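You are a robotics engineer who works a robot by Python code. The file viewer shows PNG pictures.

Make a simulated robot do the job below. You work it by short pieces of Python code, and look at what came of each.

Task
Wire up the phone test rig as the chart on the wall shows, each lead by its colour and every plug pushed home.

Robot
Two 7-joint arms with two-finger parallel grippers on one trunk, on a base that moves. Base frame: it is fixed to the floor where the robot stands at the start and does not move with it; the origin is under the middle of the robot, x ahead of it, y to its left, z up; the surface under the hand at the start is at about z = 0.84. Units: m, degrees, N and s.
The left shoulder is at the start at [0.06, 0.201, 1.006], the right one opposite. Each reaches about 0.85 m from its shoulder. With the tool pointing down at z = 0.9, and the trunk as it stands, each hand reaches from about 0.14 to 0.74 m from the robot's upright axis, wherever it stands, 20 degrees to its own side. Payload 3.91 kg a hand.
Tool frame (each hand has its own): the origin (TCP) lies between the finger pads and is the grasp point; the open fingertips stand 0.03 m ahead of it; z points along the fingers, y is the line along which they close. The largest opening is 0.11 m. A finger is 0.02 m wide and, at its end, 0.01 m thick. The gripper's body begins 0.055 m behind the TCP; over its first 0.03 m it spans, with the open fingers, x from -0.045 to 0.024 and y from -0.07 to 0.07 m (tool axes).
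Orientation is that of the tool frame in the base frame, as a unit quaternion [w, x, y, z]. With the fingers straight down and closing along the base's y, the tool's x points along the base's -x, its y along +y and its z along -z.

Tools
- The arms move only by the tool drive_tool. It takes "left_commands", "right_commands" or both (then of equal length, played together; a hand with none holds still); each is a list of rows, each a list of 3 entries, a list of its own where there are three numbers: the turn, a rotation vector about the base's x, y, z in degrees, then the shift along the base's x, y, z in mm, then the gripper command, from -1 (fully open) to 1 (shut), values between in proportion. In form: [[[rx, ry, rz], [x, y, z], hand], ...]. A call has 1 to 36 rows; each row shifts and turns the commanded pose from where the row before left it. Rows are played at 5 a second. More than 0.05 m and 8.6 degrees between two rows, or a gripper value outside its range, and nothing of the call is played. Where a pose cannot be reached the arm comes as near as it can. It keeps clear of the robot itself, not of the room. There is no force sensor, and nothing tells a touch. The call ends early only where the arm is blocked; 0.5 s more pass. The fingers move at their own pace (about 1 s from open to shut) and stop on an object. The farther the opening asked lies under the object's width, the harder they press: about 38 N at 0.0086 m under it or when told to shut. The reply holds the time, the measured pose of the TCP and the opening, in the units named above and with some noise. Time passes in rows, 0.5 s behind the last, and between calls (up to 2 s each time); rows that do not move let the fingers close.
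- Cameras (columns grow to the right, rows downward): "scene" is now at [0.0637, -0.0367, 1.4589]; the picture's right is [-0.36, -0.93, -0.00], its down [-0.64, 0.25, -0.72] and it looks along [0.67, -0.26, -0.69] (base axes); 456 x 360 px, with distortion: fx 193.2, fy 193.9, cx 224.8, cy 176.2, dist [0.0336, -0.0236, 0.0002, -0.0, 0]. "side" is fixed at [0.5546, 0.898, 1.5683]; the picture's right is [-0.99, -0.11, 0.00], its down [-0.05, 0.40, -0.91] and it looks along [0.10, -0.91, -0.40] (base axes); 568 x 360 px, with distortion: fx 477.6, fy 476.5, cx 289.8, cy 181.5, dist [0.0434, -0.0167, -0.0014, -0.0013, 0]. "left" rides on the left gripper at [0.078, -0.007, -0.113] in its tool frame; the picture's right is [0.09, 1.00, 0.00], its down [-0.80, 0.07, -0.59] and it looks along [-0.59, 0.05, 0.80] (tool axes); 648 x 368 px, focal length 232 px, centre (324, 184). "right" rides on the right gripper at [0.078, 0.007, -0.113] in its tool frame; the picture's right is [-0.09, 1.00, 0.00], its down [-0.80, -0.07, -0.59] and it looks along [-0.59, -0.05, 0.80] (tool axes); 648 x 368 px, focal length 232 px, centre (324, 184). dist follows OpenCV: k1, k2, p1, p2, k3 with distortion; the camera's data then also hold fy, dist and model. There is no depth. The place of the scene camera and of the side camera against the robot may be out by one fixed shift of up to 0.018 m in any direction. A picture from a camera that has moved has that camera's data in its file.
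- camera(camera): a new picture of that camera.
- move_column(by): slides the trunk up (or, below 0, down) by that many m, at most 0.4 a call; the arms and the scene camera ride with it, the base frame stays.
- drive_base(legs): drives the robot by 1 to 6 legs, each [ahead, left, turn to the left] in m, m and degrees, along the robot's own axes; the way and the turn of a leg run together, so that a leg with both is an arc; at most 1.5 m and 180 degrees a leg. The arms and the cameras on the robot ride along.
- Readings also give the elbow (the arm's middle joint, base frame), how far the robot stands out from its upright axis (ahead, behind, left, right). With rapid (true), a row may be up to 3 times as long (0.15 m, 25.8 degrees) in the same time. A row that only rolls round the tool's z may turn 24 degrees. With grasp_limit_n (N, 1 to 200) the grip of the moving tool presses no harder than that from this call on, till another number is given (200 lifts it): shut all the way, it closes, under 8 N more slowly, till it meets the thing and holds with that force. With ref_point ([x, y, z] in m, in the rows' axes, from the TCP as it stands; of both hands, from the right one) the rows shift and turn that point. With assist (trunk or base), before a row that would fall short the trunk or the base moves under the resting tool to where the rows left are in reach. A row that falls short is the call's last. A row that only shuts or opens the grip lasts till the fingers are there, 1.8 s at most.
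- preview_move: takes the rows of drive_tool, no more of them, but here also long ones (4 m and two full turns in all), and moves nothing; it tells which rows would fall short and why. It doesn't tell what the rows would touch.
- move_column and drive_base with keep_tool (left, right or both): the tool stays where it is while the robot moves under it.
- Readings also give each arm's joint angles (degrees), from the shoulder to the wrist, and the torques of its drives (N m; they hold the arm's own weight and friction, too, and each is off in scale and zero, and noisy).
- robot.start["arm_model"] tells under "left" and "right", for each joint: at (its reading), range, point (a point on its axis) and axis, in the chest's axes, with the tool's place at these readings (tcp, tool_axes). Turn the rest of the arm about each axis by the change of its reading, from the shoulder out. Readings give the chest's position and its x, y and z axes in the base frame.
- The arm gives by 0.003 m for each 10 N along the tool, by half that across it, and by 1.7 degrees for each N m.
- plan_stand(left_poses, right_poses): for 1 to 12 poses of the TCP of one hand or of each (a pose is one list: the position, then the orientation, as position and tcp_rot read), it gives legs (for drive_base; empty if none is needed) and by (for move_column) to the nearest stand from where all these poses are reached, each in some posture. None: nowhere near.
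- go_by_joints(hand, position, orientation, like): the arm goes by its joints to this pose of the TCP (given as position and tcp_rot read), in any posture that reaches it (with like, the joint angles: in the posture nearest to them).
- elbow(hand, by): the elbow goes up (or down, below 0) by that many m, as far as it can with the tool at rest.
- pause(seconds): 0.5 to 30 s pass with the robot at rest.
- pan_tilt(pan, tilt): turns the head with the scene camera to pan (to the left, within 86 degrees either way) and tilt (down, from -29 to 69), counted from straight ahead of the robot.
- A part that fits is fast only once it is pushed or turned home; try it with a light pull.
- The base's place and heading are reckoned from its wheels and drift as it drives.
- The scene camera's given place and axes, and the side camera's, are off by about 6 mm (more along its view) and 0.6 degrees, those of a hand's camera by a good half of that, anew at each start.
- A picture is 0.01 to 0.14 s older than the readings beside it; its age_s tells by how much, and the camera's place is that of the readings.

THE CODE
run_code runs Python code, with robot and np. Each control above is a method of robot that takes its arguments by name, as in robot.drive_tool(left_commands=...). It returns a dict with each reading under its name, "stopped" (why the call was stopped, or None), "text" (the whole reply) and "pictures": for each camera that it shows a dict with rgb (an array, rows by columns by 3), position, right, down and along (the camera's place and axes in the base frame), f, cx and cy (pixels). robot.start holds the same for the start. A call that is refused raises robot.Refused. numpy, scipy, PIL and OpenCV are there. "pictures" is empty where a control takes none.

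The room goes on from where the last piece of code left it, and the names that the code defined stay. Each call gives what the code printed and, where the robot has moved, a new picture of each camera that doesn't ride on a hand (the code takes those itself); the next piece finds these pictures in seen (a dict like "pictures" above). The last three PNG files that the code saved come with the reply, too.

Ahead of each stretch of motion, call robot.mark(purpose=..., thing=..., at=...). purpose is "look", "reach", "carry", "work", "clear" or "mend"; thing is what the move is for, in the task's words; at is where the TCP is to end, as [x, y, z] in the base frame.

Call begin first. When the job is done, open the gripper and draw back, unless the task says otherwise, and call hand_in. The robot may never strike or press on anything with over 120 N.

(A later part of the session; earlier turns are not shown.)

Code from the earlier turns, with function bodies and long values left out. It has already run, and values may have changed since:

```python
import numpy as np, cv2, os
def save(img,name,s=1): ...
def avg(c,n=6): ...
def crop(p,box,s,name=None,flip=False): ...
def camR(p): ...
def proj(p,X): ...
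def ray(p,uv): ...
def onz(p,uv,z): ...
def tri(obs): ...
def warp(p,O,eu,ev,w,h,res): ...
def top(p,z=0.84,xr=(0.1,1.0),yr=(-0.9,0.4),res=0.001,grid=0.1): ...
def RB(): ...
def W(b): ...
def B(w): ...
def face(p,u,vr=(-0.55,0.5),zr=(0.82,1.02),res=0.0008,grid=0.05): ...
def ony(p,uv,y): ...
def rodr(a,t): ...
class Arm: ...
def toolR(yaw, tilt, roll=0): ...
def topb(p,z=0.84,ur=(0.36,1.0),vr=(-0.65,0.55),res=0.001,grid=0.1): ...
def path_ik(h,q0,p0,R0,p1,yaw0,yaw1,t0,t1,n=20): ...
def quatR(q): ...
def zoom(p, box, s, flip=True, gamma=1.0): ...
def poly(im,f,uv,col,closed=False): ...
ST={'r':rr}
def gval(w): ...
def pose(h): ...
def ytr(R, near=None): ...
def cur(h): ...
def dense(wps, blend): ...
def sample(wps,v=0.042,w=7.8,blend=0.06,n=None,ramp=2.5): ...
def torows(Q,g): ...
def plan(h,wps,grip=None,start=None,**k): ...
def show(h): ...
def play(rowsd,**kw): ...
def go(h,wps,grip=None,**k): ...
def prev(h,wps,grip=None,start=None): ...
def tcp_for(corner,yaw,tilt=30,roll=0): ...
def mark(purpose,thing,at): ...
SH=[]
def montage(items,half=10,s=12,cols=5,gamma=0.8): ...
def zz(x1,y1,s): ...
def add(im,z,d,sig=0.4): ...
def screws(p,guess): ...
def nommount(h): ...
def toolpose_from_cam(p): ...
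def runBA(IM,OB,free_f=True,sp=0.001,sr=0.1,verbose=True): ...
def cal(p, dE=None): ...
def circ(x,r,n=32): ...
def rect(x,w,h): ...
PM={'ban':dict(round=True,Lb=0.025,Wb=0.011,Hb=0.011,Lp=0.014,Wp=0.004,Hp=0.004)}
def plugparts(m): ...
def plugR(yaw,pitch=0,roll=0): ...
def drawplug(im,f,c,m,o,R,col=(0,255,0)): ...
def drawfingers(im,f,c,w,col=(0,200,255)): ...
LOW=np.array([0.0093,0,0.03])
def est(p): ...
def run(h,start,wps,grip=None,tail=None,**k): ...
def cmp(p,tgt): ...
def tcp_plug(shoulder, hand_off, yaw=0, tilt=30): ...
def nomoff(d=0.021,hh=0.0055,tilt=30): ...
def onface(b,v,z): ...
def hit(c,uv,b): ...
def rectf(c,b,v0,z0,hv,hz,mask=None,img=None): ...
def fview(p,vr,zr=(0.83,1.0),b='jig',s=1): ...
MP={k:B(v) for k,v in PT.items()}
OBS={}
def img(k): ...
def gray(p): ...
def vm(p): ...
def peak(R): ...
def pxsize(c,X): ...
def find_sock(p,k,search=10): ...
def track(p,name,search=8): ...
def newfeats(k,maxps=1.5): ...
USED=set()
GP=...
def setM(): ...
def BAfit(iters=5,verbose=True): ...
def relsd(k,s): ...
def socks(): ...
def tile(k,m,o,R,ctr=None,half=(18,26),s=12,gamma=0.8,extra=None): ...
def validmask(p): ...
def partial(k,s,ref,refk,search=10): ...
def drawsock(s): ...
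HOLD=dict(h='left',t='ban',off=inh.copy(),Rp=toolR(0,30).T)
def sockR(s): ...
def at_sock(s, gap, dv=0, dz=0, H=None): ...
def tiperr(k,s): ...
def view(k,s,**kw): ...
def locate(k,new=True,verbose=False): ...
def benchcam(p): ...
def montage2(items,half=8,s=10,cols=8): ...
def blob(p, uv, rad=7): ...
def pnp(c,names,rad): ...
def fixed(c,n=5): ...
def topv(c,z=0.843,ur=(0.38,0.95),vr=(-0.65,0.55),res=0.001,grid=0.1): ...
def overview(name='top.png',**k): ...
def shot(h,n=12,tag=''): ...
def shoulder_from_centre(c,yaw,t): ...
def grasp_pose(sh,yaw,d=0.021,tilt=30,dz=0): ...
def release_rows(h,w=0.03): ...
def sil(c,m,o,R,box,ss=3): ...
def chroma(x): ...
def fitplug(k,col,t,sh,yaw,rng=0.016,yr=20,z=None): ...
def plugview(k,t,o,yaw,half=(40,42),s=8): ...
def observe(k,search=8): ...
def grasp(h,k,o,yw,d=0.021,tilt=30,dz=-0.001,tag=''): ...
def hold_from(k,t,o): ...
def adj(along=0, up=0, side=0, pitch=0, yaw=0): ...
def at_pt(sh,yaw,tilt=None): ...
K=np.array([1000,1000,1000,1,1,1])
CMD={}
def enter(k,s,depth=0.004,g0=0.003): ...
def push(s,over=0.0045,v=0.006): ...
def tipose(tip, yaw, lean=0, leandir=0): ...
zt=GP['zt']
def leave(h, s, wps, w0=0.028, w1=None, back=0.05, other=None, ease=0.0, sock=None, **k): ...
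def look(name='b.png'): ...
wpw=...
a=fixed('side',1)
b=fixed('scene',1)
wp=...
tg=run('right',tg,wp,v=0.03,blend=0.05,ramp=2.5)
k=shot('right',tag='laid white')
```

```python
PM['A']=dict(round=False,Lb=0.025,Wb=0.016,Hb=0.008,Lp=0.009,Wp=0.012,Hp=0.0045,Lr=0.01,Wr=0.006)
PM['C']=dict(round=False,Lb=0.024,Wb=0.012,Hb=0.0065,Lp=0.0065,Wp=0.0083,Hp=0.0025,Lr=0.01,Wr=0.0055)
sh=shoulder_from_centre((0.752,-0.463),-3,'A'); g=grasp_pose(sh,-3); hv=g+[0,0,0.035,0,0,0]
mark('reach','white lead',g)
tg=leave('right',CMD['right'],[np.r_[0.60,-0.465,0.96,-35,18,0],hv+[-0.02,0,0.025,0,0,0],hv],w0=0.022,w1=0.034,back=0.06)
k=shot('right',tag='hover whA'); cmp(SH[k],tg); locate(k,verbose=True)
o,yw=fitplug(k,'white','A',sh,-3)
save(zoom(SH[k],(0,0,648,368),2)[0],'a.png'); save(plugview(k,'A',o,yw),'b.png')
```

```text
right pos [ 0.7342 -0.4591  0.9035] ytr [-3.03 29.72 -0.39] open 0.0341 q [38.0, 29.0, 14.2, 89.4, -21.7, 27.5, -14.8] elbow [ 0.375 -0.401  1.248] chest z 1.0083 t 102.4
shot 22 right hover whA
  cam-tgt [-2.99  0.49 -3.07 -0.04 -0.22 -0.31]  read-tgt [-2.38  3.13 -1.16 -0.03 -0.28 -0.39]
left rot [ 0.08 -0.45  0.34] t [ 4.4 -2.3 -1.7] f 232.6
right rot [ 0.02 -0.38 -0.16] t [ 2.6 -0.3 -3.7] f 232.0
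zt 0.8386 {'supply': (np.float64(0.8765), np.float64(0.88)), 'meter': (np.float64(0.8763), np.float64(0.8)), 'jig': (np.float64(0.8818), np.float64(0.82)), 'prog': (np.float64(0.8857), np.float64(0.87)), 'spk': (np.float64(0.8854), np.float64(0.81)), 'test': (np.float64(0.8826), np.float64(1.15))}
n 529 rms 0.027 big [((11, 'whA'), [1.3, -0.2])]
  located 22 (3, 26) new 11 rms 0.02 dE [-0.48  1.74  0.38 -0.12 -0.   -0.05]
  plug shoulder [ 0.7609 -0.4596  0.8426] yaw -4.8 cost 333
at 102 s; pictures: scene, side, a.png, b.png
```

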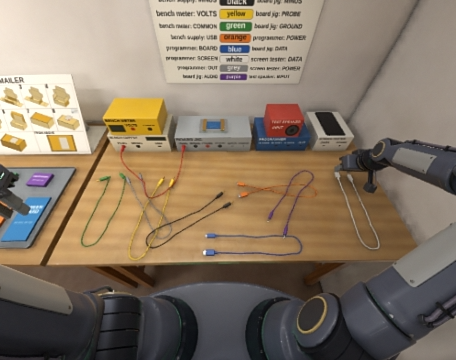

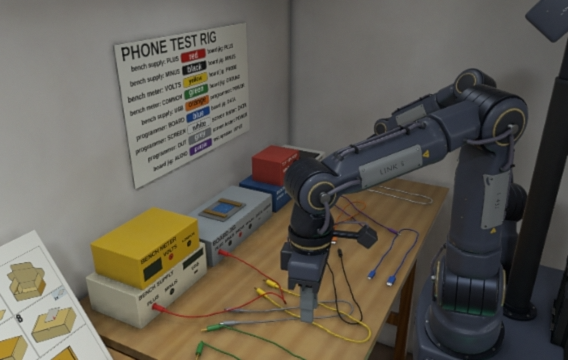

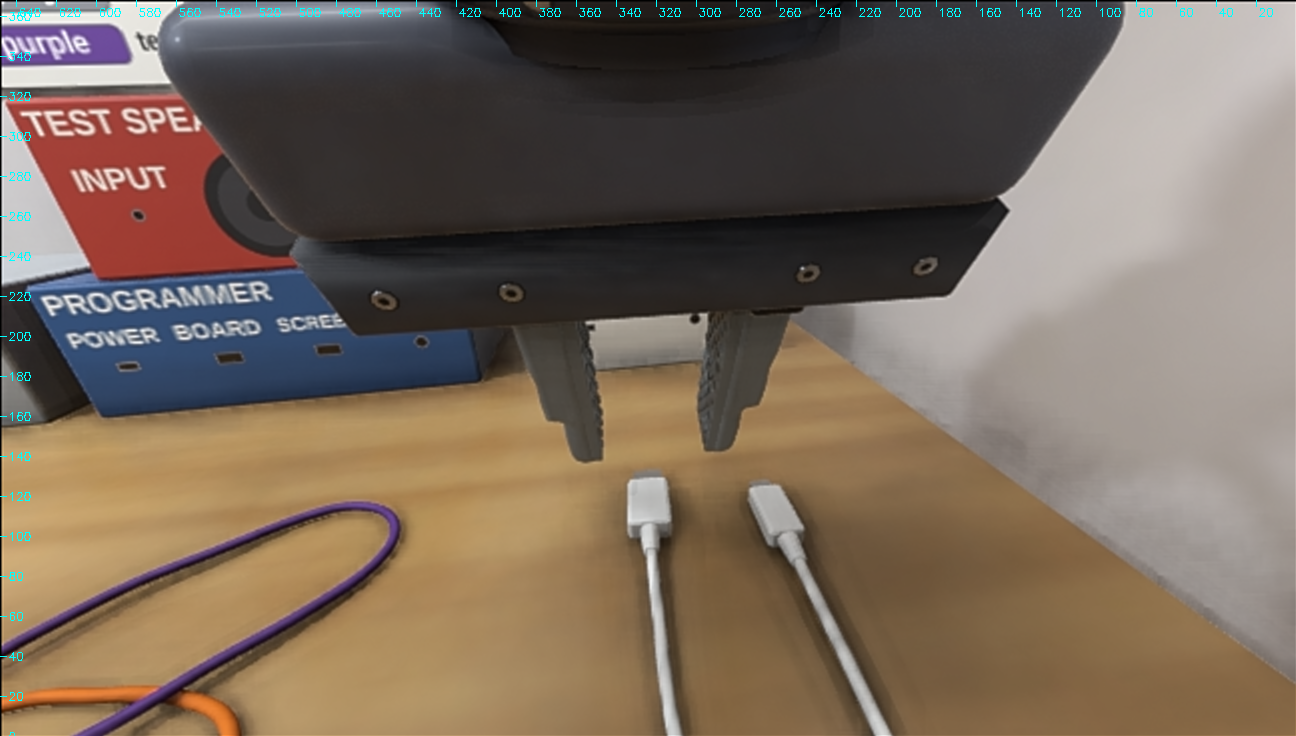

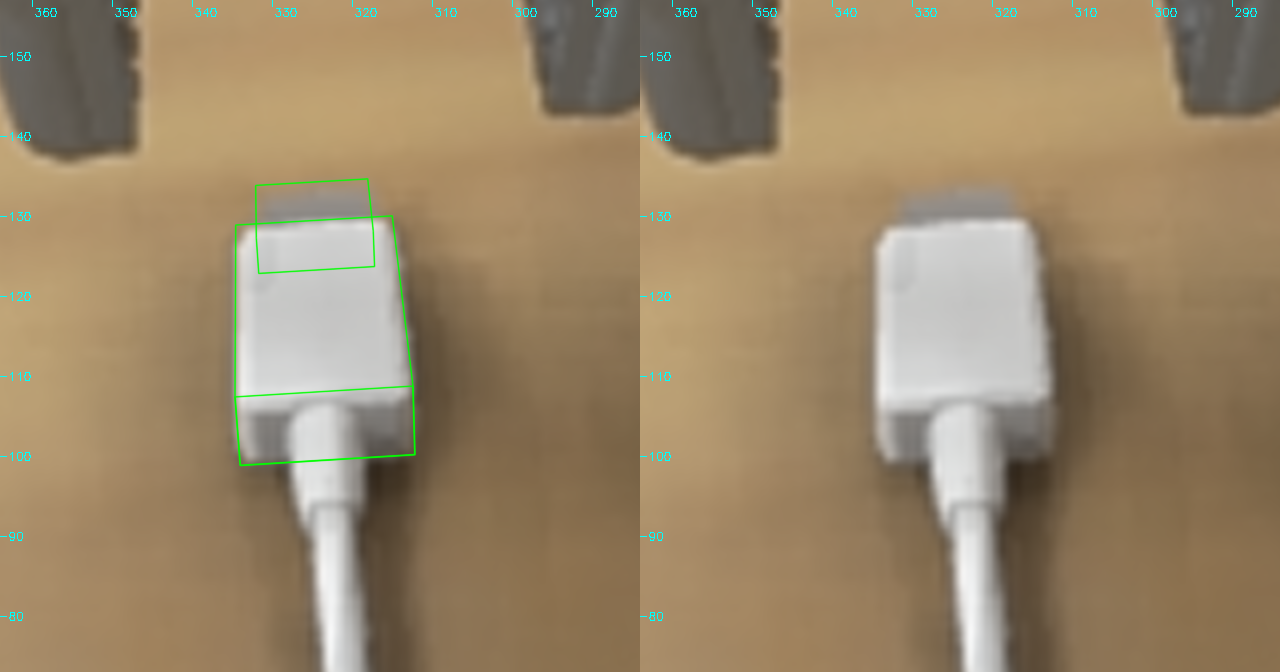

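```python
zt=GP['zt']
PM['A'].update(Lb=0.026,Wb=0.016,Hb=0.007,Lp=0.008); PM['C'].update(Lb=0.025,Wb=0.0125,Hb=0.0065,Lp=0.0065)
o,yw=fitplug(k,'white','A',o,yw); oC,ywC=fitplug(k,'white','C',shoulder_from_centre((0.738,-0.507),-3,'C'),-3)
oa,ya=fitplug(0,'orange','A',shoulder_from_centre((0.668,-0.098),90,'A'),90); oc,yc=fitplug(0,'orange','C',shoulder_from_centre((0.72,-0.102),93,'C'),93)
o4,y4=fitplug(11,'white','A',shoulder_from_centre(MP['whA'],200,'A'),200,rng=0.008); o5,y5=fitplug(11,'white','C',shoulder_from_centre(MP['whC'],200,'C'),200,rng=0.008)
def t2(k,t,o,y,half,s):
    c=cal(SH[k]); u=proj(c,o-plugR(y)@np.array([0.009,0,0])); x,yy=int(u[0]),int(u[1]); im,f=zoom(c,(x-half[0],yy-half[1],x+half[0],yy+half[1]),s,gamma=0.9); drawplug(im,f,c,PM[t],o,plugR(y)); return im
r1=np.hstack([t2(k,'A',o,yw,(20,24),16),t2(k,'C',oC,ywC,(20,24),16)])
r2=np.hstack([t2(0,'A',oa,ya,(16,8),20),t2(0,'C',oc,yc,(16,8),20)])
r3=np.hstack([t2(11,'A',o4,y4,(20,8),16),t2(11,'C',o5,y5,(20,8),16)])
save(np.vstack([r1,r2,r3]),'a.png')
```

```text
plug shoulder [ 0.762  -0.4598  0.8421] yaw -4.9 cost 268
  plug shoulder [ 0.749  -0.5051  0.8418] yaw -1.6 cost 240
  plug shoulder [ 0.6676 -0.0881  0.8421] yaw 90.0 cost 454
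  plug shoulder [ 0.7187 -0.091   0.8418] yaw 94.3 cost 597
  plug shoulder [ 0.5313 -0.4341  0.8421] yaw 198.6 cost 1914
  plug shoulder [ 0.5131 -0.3795  0.8418] yaw 203.0 cost 2172
at 102 s; pictures: a.png
```

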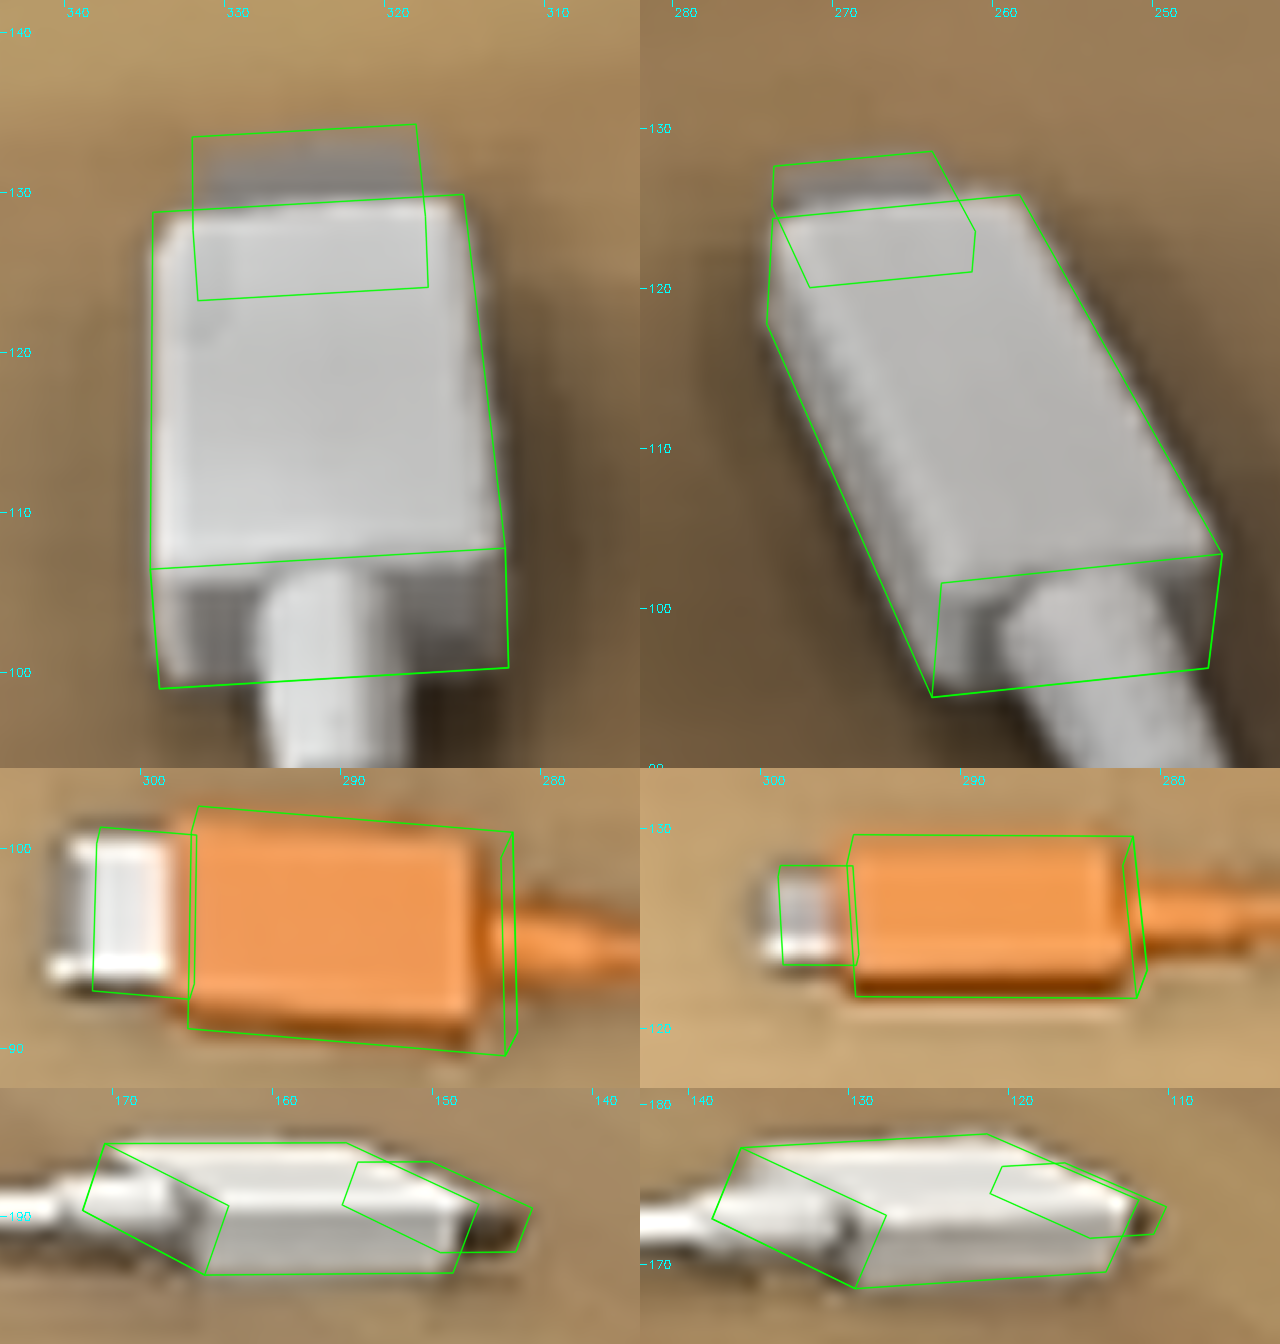

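```python
PM['A'].update(Lb=0.025,Hb=0.0075,Lp=0.0095); PM['C'].update(Lb=0.0245,Lp=0.007)
o,yw=fitplug(k,'white','A',o,yw)
def grip(h,k,t,o,yw,name,d=0.0205,dz=-0.0003,tilt=30,loc=True):
    k2,tg=grasp(h,k,o,yw,d=d,dz=dz,tilt=tilt,tag=name); CMD[h]=tg
    if loc and sum(observe(k2,10))>=4: locate(k2)
    c=cal(SH[k2]); print('  true-tgt',np.round((est(SH[k2])-tg)*K,2),'corner above table mm %.2f'%(((c['tcp']+c['R']@LOW)[2]-GP['zt'])*1000))
    hold_from(k2,t,o); HOLD['name']=name; return k2
k2=grip('right',k,'A',o,yw,'white lead')
save(view(k2,None),'a.png')
```

```text
plug shoulder [ 0.761  -0.4596  0.8423] yaw -4.9 cost 259
right pos [ 0.7356 -0.4582  0.8712] ytr [-4.75 30.2   0.06] open 0.0146 q [36.7, 32.1, 11.3, 90.8, -22.9, 22.1, -12.0] elbow [ 0.388 -0.405  1.239] chest z 1.0082 t 104.3
  rows 6 reading move - commanded (mm,deg) [ 0.84 -1.8   0.35  0.08  0.26  0.02]
  torque change [ 0.11  0.52 -0.38  0.5  -0.11 -0.01  0.01]
shot 23 right grasp white lead
  cam-tgt [ 2.75 -2.11  1.94 -0.03  0.2   0.1 ]  read-tgt [ 1.94 -0.9   1.88  0.13  0.2   0.06]
  located 23 (3, 34) new 0 rms 0.02 dE [-1.45  1.16 -0.5  -0.11  0.02  0.07]
  true-tgt [ 1.3  -0.95  1.44  0.03  0.19 -0.01] corner above table mm 1.44
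  hold [19.02  0.2   2.18] tilt 30.19
at 104 s; pictures: scene, side, a.png
```

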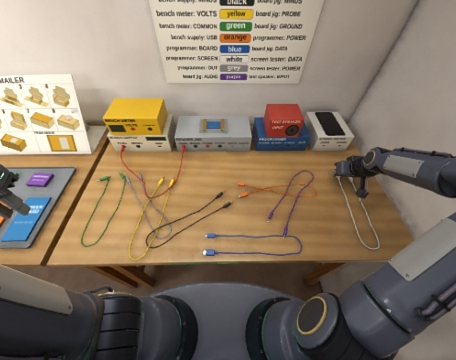

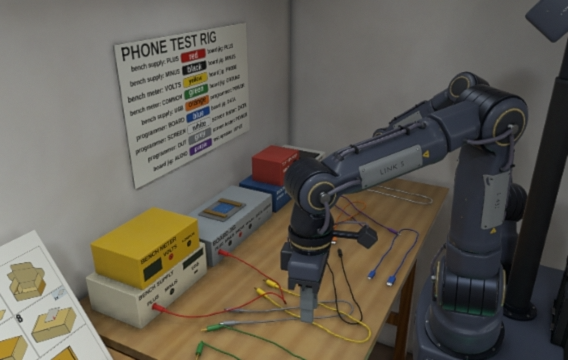

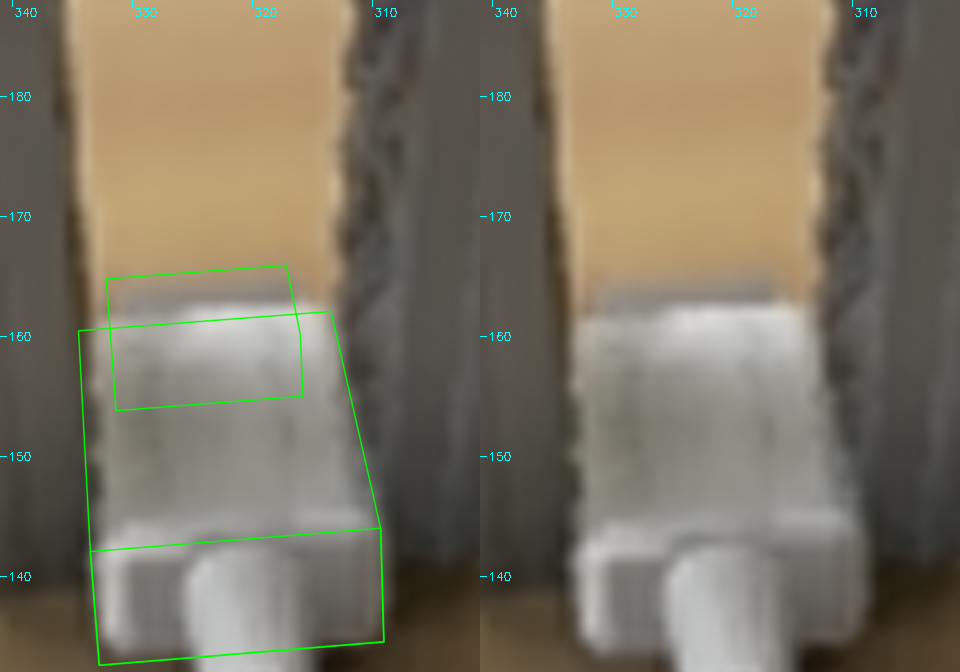

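```python
adj(along=0.7,side=-0.25)
def carry(s,vias,gap=0.007,lift=0.05,**kw):
    h=HOLD['h']; st=CMD[h]; pre=at_sock(s,gap); mark('carry',HOLD['name'],at_sock(s,-PM[HOLD['t']]['Lp']))
    wp=([st+[0,0,lift,0,0,0]] if lift else [])+vias+[at_sock(s,gap+0.03,dz=0.012),pre]
    CMD[h]=run(h,st,wp,**kw); k=shot(h,tag='near '+s); locate(k); print('  true-tgt',np.round((est(SH[k])-CMD[h])*K,2)); tiperr(k,s); return k
k=carry('SCREEN',[at_pt([0.80,-0.32,0.905],0)],lift=0.045)
save(view(k,'SCREEN'),'a.png'); save(zoom(SH[k],(0,0,648,368),2)[0],'b.png'); socks(); print(relsd(k,'SCREEN'))
```

```text
right pos [ 0.8451 -0.2859  0.9017] ytr [ 0.63 30.36  0.33] open 0.0145 q [8.6, 41.9, 4.9, 78.7, -33.5, 30.5, 12.0] elbow [ 0.47  -0.325  1.231] chest z 1.0079 t 106.5
  rows 9 reading move - commanded (mm,deg) [ 0.28  0.38  1.05 -0.41 -0.03  0.27]
shot 24 right near SCREEN
  located 24 (6, 16) new 16 rms 0.02 dE [-1.17  0.52 -0.26 -0.07 -0.05 -0.04]
  true-tgt [ 1.49 -0.11  2.78 -0.21  0.18  0.26]
  tip - socket (u,v,z) mm [-5.67 -0.06  2.92] plug yaw/pitch/roll [-0.21  0.18  0.26]
{'sPLUS': [875.0, 419.3, 870.5], 'sMINUS': [876.0, 359.1, 870.5], 'sUSB': [877.2, 269.0, 870.5], 'VOLTS': [875.9, 349.1, 960.7], 'COMMON': [876.8, 284.0, 960.7], 'jPLUS': [879.7, 167.0, 870.1], 'jMINUS': [880.5, 116.6, 870.1], 'PROBE': [881.2, 64.4, 870.1], 'GROUND': [882.0, 11.3, 870.1], 'jDATA': [882.8, -42.0, 870.1], 'AUDIO': [883.4, -90.0, 870.1], 'pPOWER': [884.5, -177.6, 870.4], 'BOARD': [885.4, -230.7, 870.4], 'SCREEN': [886.4, -284.8, 870.3], 'OUT': [887.2, -337.9, 870.4], 'INPUT': [885.3, -217.5, 950.6], 'tDATA': [889.1, -438.6, 870.3], 'tPOWER': [890.3, -509.1, 870.3]}
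[0.51 0.17 0.49]
at 106 s; pictures: scene, side, a.png, b.png
```

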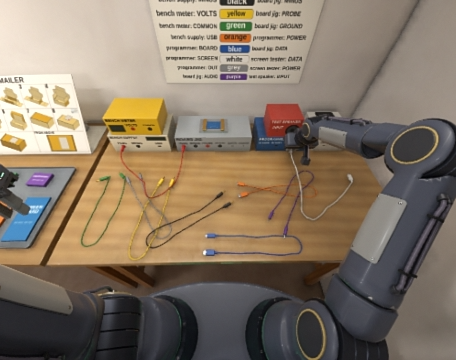

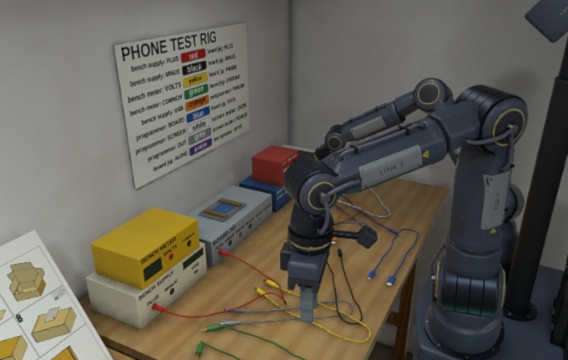

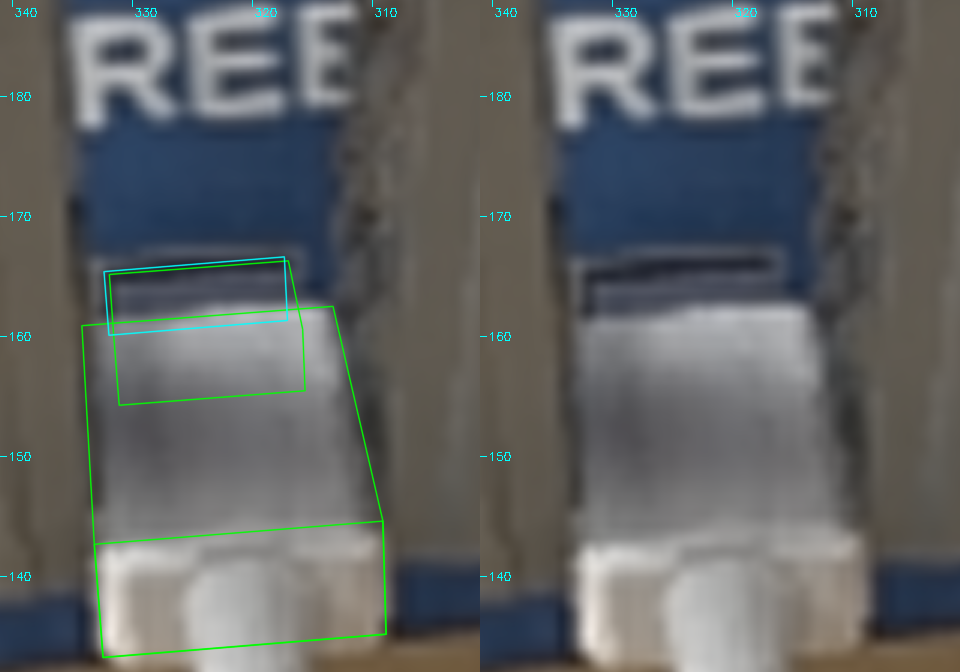

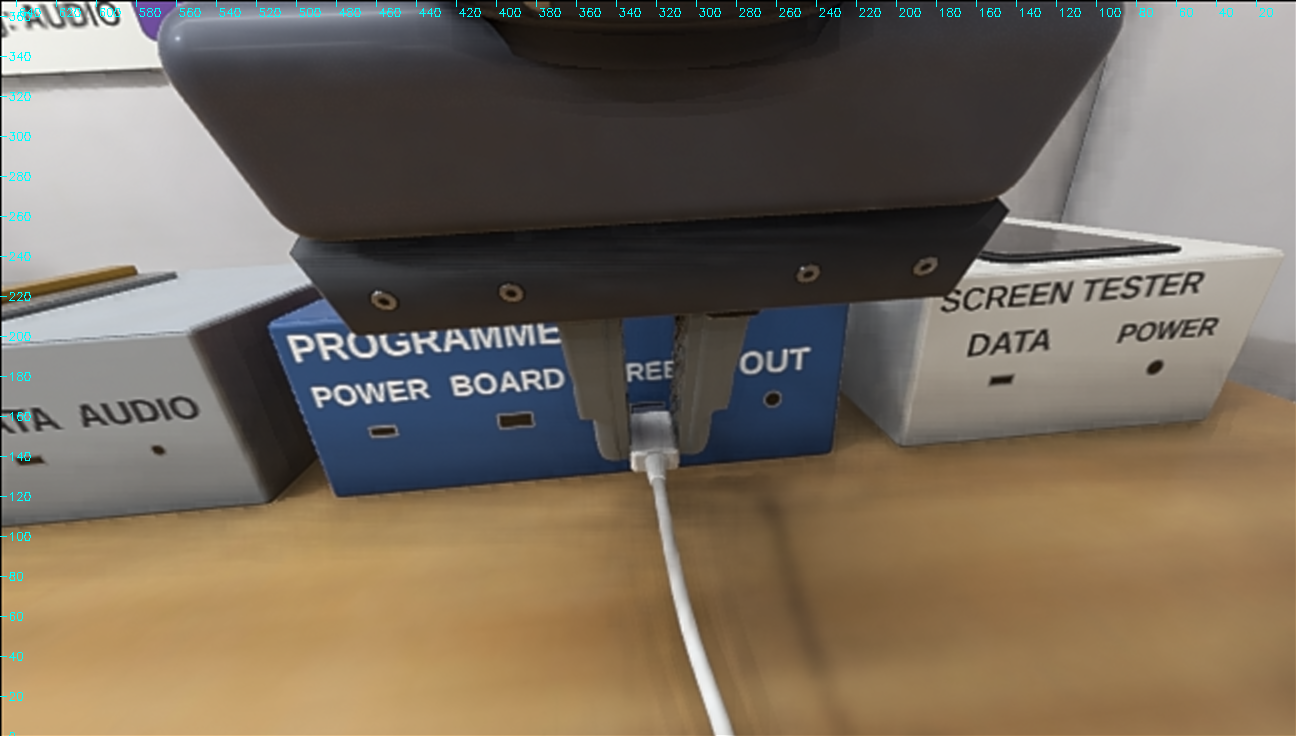

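```python
adj(pitch=1.2)
def insert(k,s,over=0.005,ok=0.002):
    k1,e=enter(k,s); ims=[view(k1,s)[:,480:]]; k2=None
    if e[0]>ok:
        k2,e=push(s,over); ims.append(view(k2,s))
    else: ims.append(view(k1,s)[:,:480])
    save(np.hstack(ims),'a.png'); return k1,k2
k1,k2=insert(k,'SCREEN')
```

```text
shot 25 right enter SCREEN
  located 25 (6, 25) new 0 rms 0.02 dE [-0.37 -0.19  0.07 -0.04 -0.02 -0.05]
  lag [-2.05 -2.12 -1.07  0.27 -0.74 -0.18] dtorque [ 0.37 -0.36  0.66 -3.01 -0.14 -1.04 -0.01]
  tip - socket (u,v,z) mm [ 1.48 -2.06 -1.55] plug yaw/pitch/roll [ 0.25 -0.74 -0.18]
at 108 s; pictures: scene, side, a.png
```

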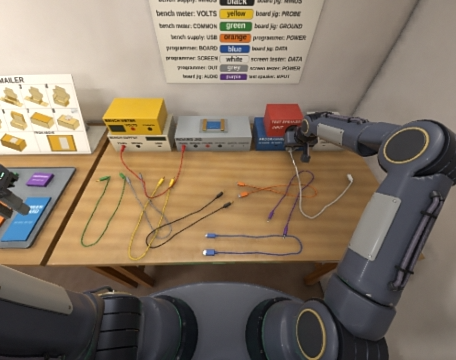

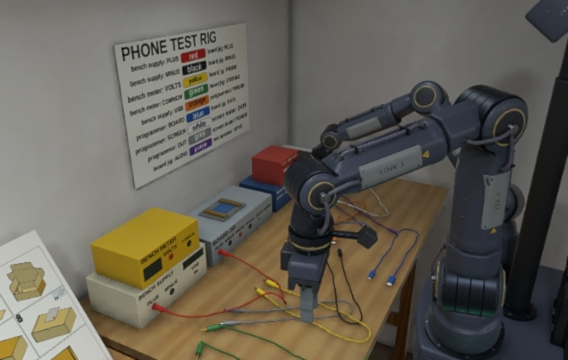

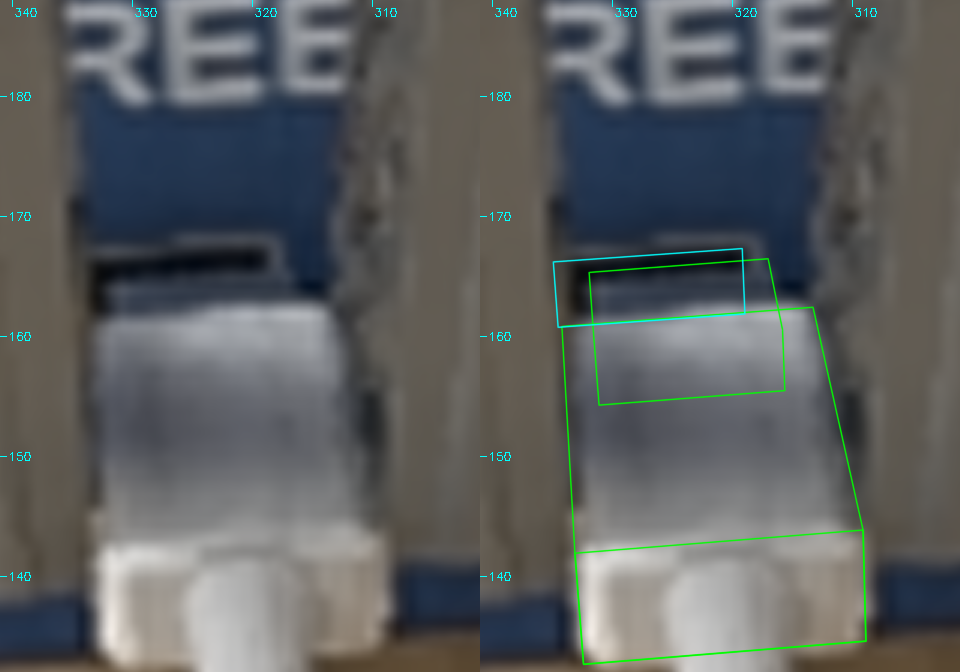

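```python
def nudge(s,d,v=0.004,tag='nudge',rot=(0,0,0)):
    h=HOLD['h']; b=CMD[h].copy(); b[:3]+=sockR(s)@np.array(d)/1000; b[3:]+=rot
    play({h:torows(sample([CMD[h],b],v=v,ramp=1),1.0)}); CMD[h]=b
    k=shot(h,tag=tag+' '+s); locate(k,new=False); print('  lag',np.round((est(SH[k])-b)*K,2),'dtorque',np.round(np.array(ST['r'][h+'_joint torques'])-HOLD['t0'],2),'q',ST['r'][h+'_joint angles']); return k,tiperr(k,s)
mark('mend','white lead',at_sock('SCREEN',0.001))
k,e=nudge('SCREEN',(-4.5,1.0,0.5)); save(view(k,'SCREEN'),'a.png')
```

```text
shot 26 right nudge SCREEN
  located 26 (6, 25) new 0 rms 0.02 dE [ 0.27  0.92 -0.8  -0.02  0.05  0.05]
  lag [ 0.79 -1.85 -1.59  0.31 -0.18 -0.18] dtorque [ 0.63 -0.73  0.36 -0.2  -0.09  0.06  0.03] q [8.7, 43.7, 5.5, 75.5, -33.0, 33.4, 10.3]
  tip - socket (u,v,z) mm [ 0.13 -0.7  -1.24] plug yaw/pitch/roll [ 0.31 -0.18 -0.18]
at 109 s; pictures: scene, side, a.png
```

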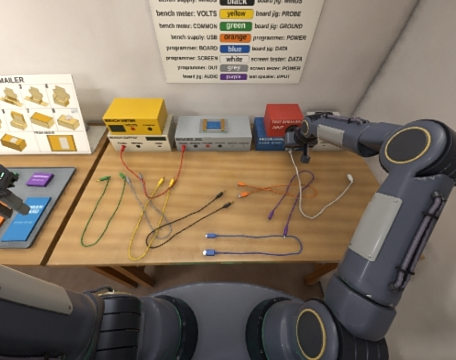

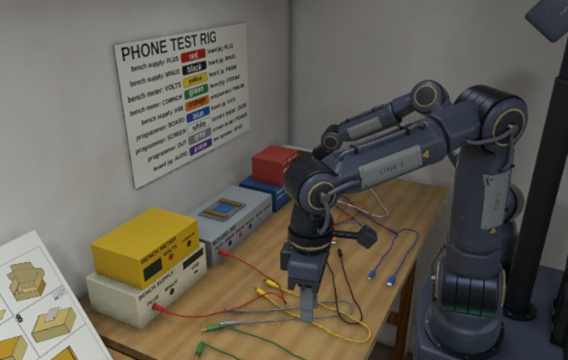

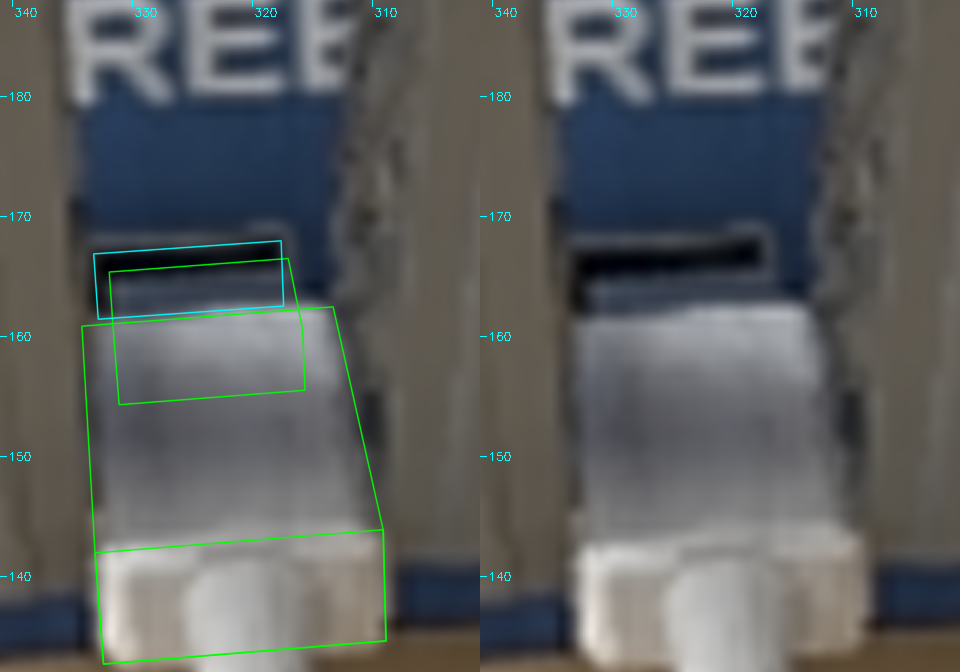

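```python
def enter2(s,e,depth=4.5,dz=0.0):
    # e: measured tip error (m). Correct sideways first, then go straight in.
    h=HOLD['h']; Rs=sockR(s); a=CMD[h].copy(); a[:3]+=Rs@np.array([0,-e[1],-e[2]+dz/1000]); b=a.copy(); b[:3]+=Rs[:,0]*(depth/1000-e[0])
    mark('work',HOLD['name'],at_sock(s,-PM[HOLD['t']]['Lp']))
    Q=np.vstack([CMD[h],a,sample([a,b],v=0.003,ramp=1)[1:]]); play({h:torows(Q,1.0)}); CMD[h]=b
    k=shot(h,tag='enter '+s); locate(k,new=False); print('  dtorque',np.round(np.array(ST['r'][h+'_joint torques'])-HOLD['t0'],2)); return k,tiperr(k,s)
def push2(s,e,over=5.0,lag=1.0,v=0.005):
    h=HOLD['h']; b=CMD[h].copy(); b[:3]+=sockR(s)[:,0]*(PM[HOLD['t']]['Lp']-e[0]+(over-lag)/1000)
    play({h:torows(sample([CMD[h],b],v=v,ramp=1),1.0)}); CMD[h]=b
    k=shot(h,tag='home '+s); locate(k,new=False); print('  dtorque',np.round(np.array(ST['r'][h+'_joint torques'])-HOLD['t0'],2)); return k,tiperr(k,s)
k1,e=enter2('SCREEN',e,depth=5.5,dz=-0.2); ims=[view(k1,'SCREEN')]
if e[0]>0.0035:
    k2,e=push2('SCREEN',e); ims.append(view(k2,'SCREEN')[:,480:])
save(np.hstack(ims),'a.png')
```

```text
shot 27 right enter SCREEN
  located 27 (6, 28) new 0 rms 0.02 dE [-0.49  0.25  0.06 -0.07  0.03 -0.03]
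  dtorque [-0.13 -0.72  0.75 -2.51 -0.12 -0.61  0.01]
  tip - socket (u,v,z) mm [ 3.61  0.21 -0.78] plug yaw/pitch/roll [ 0.29 -0.53 -0.19]
shot 28 right home SCREEN
  located 28 (6, 33) new 0 rms 0.02 dE [-0.36  0.33 -0.97 -0.02 -0.03 -0.04]
  dtorque [-0.6  -1.05  0.71 -4.12 -0.21 -1.41  0.04]
  tip - socket (u,v,z) mm [10.21 -0.08 -0.76] plug yaw/pitch/roll [ 0.26 -0.84 -0.15]
at 111 s; pictures: scene, side, a.png
```

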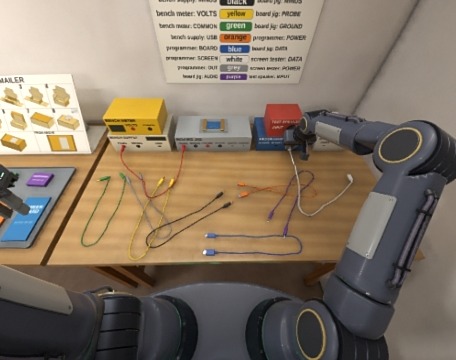

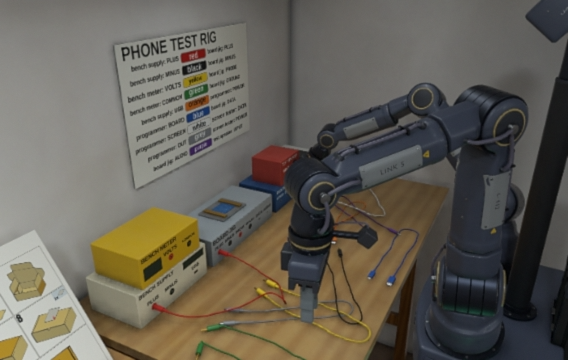

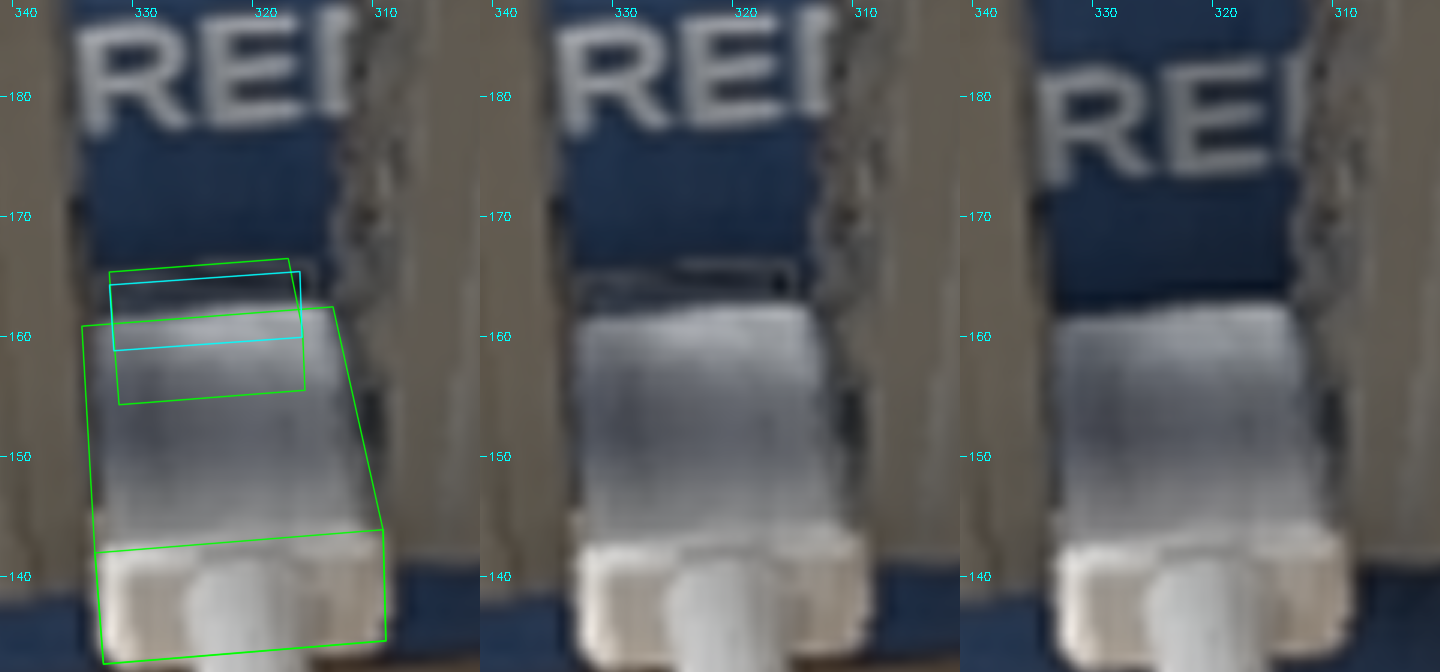

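```python
k3,e=nudge('SCREEN',(3,0,0),tag='press'); save(np.hstack([view(k2,'SCREEN')[:,480:],view(k3,'SCREEN')[:,480:]]),'a.png')
save(topv(fixed('scene'),vr=(-0.65,-0.1),ur=(0.45,0.95),res=0.0007),'top.png')
save(zoom(SH[k3],(0,0,648,368),2)[0],'b.png')
```

```text
shot 29 right press SCREEN
  located 29 (6, 32) new 0 rms 0.02 dE [-1.01  0.29 -0.88  0.01 -0.05  0.  ]
  lag [-6.45 -2.09 -1.37  0.27 -1.42 -0.13] dtorque [-1.18 -1.45  1.19 -7.3  -0.5  -3.23  0.01] q [8.6, 46.1, 6.2, 70.7, -32.0, 37.2, 8.9]
  tip - socket (u,v,z) mm [10.39 -0.09 -0.85] plug yaw/pitch/roll [ 0.23 -1.42 -0.13]
at 111 s; pictures: scene, side, a.png, top.png, b.png
```

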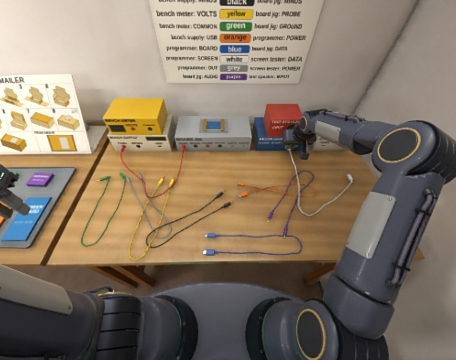

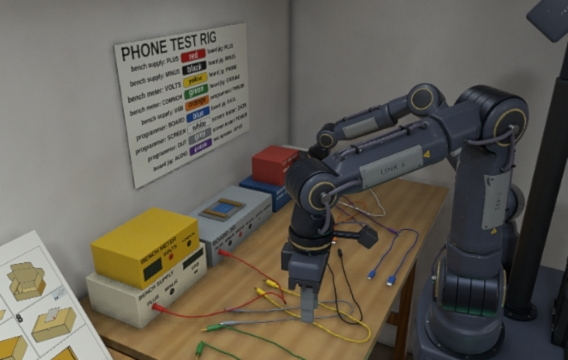

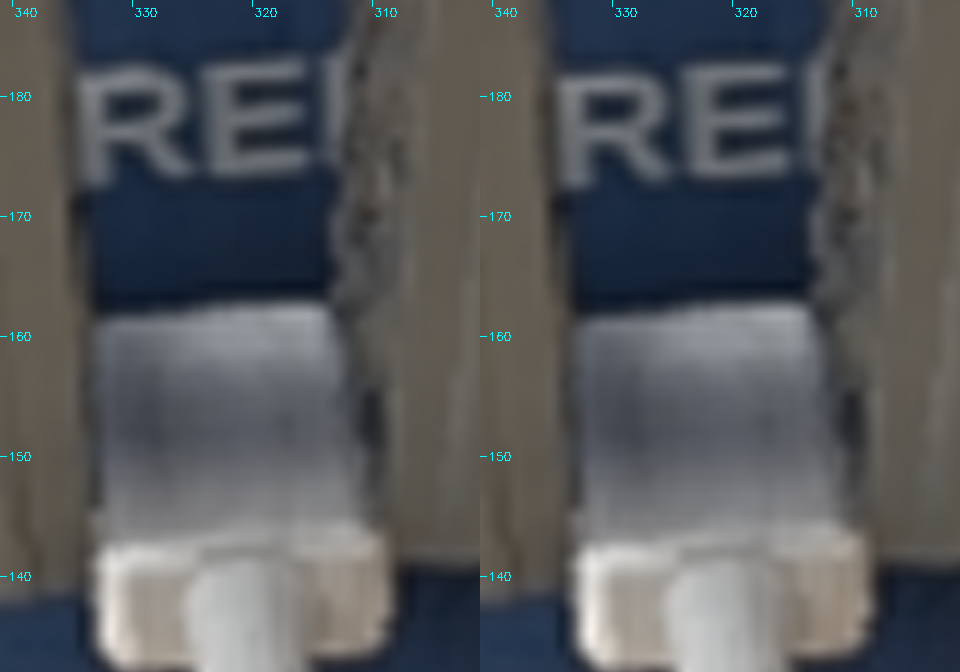

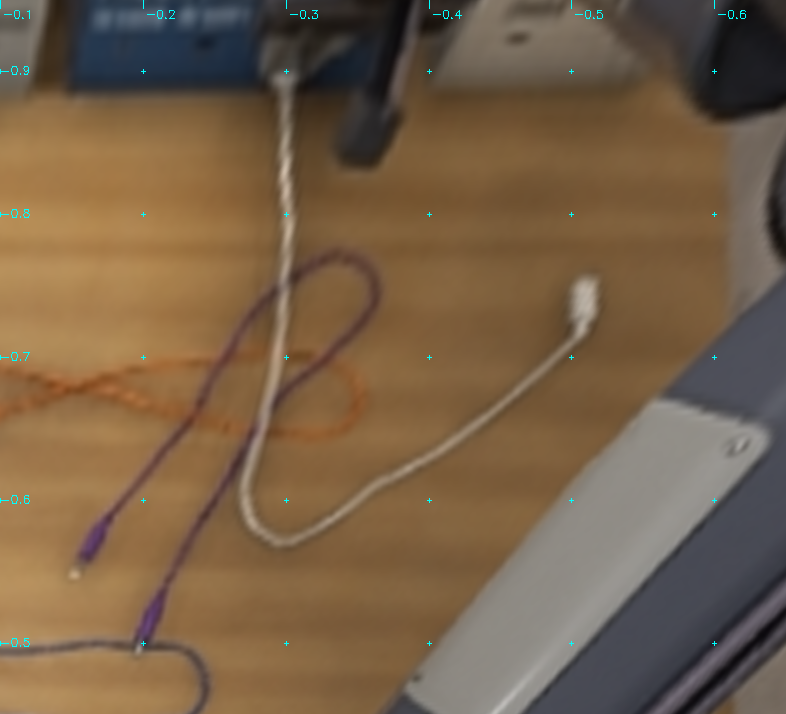

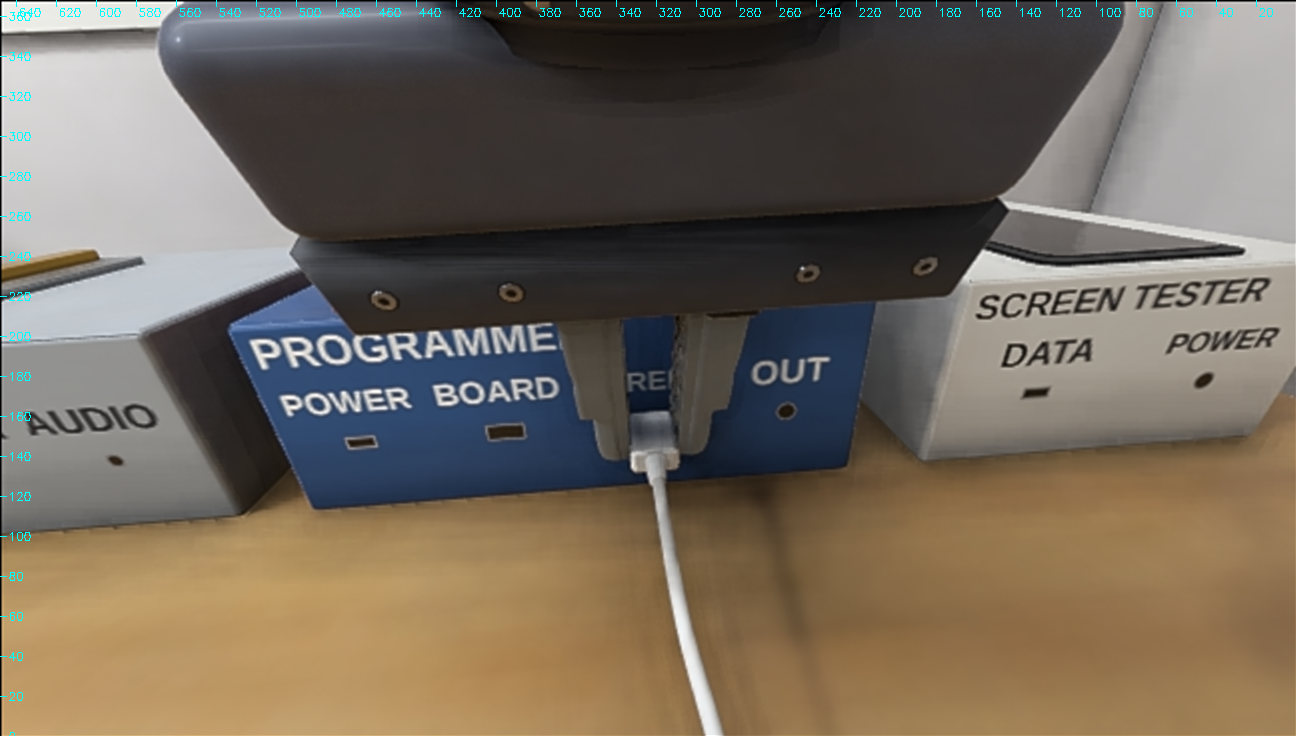

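```python
USED.add('SCREEN')
def prof(k,b,v0,v1):
    c=cal(SH[k]); zs=np.arange(0.832,0.850,0.0002); vs=np.linspace(v0,v1,40)
    m=proj(c,onface(b,vs[None,:],zs[:,None])).astype(np.float32); im=cv2.remap(c['rgb'].astype(np.float32),m[...,0],m[...,1],cv2.INTER_CUBIC).mean(1)
    ch=chroma(im); a=ch[:,0]-ch[:,2]; a=(a-a[-1])/(a[0]-a[-1]); i=np.argmax(a<0.5); return round(float(zs[i])*1000,1)
for k_,b,v0,v1 in [(24,'prog',-0.24,-0.17),(24,'test',-0.52,-0.43),(24,'jig',-0.11,-0.05),(29,'prog',-0.24,-0.17),(22,'prog',-0.3,-0.17),(19,'prog',-0.35,-0.25),(5,'jig',-0.05,0.1),(5,'supply',0.25,0.42),(13,'supply',0.25,0.36),(11,'prog',-0.3,-0.17),(4,'prog',-0.3,-0.17)]:
    print(k_,b,prof(k_,b,v0,v1))
print(GP['zt'])
for k_ in (4,12,23): c=cal(SH[k_]); print(k_,(c['tcp']+c['R']@LOW)[2])
```

```text
24 prog 841.0
24 test 840.8
24 jig 840.8
29 prog 841.2
22 prog 841.0
19 prog 842.0
5 jig 841.0
5 supply 841.2
13 supply 841.0
11 prog 841.2
4 prog 841.2
0.8388589126291921
4 0.8402226400401949
12 0.8401719172349893
23 0.8401230803540544
at 111 s; pictures: none, as the robot has not moved
```

```python
ZT=0.8402; AXH={'ban':0.0052,'A':0.0033,'C':0.0029,'jack':0.004,'bar':0.0045}
def shoulder_from_centre(c,yaw,t): return np.array([c[0],c[1],ZT+AXH[t]])+plugR(yaw)@np.array([PM[t]['Lb']/2,0,0])
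def grasp_pose(sh,yaw,d=0.022,tilt=30,dz=0):
    return tcp_for(np.array([sh[0],sh[1],ZT+dz])-plugR(yaw)@np.array([d,0,0]),yaw,tilt)
def hover_fit(h,col,t,sh,yaw,tag,**kw):
    k=shot(h,tag='hover '+tag)
    if sum(observe(k,10))>=4: locate(k)
    else:
        for key in [q for q in OBS if q[0]==k]: OBS.pop(key)
    o,yw=fitplug(k,col,t,sh,yaw,z=ZT+AXH[t],**kw); save(zoom(SH[k],(0,0,648,368),2)[0],'a.png'); save(plugview(k,t,o,yw),'b.png'); return k,o,yw
def grip(h,k,t,o,yw,name,d=0.022,dz=-0.0018,tilt=30):
    k2,tg=grasp(h,k,o,yw,d=d,dz=dz,tilt=tilt,tag=name)
    loc=sum(observe(k2,10))>=4
    if loc: locate(k2)
    else:
        for key in [q for q in OBS if q[0]==k2]: OBS.pop(key)
    c=cal(SH[k2]); hc=(c['tcp']+c['R']@LOW)[2]-ZT; print('  true-tgt',np.round((est(SH[k2])-tg)*K,2),'corner above table mm %.2f'%(hc*1000),'located',loc)
    if not loc: SH[k2]['dE'][2]-=hc
    CMD[h]=tg; hold_from(k2,t,o); HOLD['name']=name; save(view(k2,None),'a.png'); return k2
sh=shoulder_from_centre((0.739,-0.507),-3,'C'); g=grasp_pose(sh,-3); hv=g+[0,0,0.035,0,0,0]
mark('reach','white lead',g)
leave('right',CMD['right'],[np.r_[0.76,-0.42,0.955,0,30,0],hv+[0,0.01,0.02,0,0,0],hv],w0=0.03,ease=0.0085)
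k,o,yw=hover_fit('right','white','C',sh,-3,'whC')
```

```text
right pos [ 0.721  -0.5106  0.9049] ytr [-2.71 29.99 -0.05] open 0.0293 q [46.7, 30.3, 18.6, 84.2, -16.6, 31.4, -25.5] elbow [ 0.363 -0.421  1.239] chest z 1.0087 t 114.5
shot 30 right hover whC
  located 30 (3, 38) new 4 rms 0.03 dE [-0.17 -0.55 -0.2  -0.03 -0.05  0.04]
  plug shoulder [ 0.7489 -0.5062  0.8431] yaw -3.5 cost 353
at 115 s; pictures: scene, side, a.png, b.png
```

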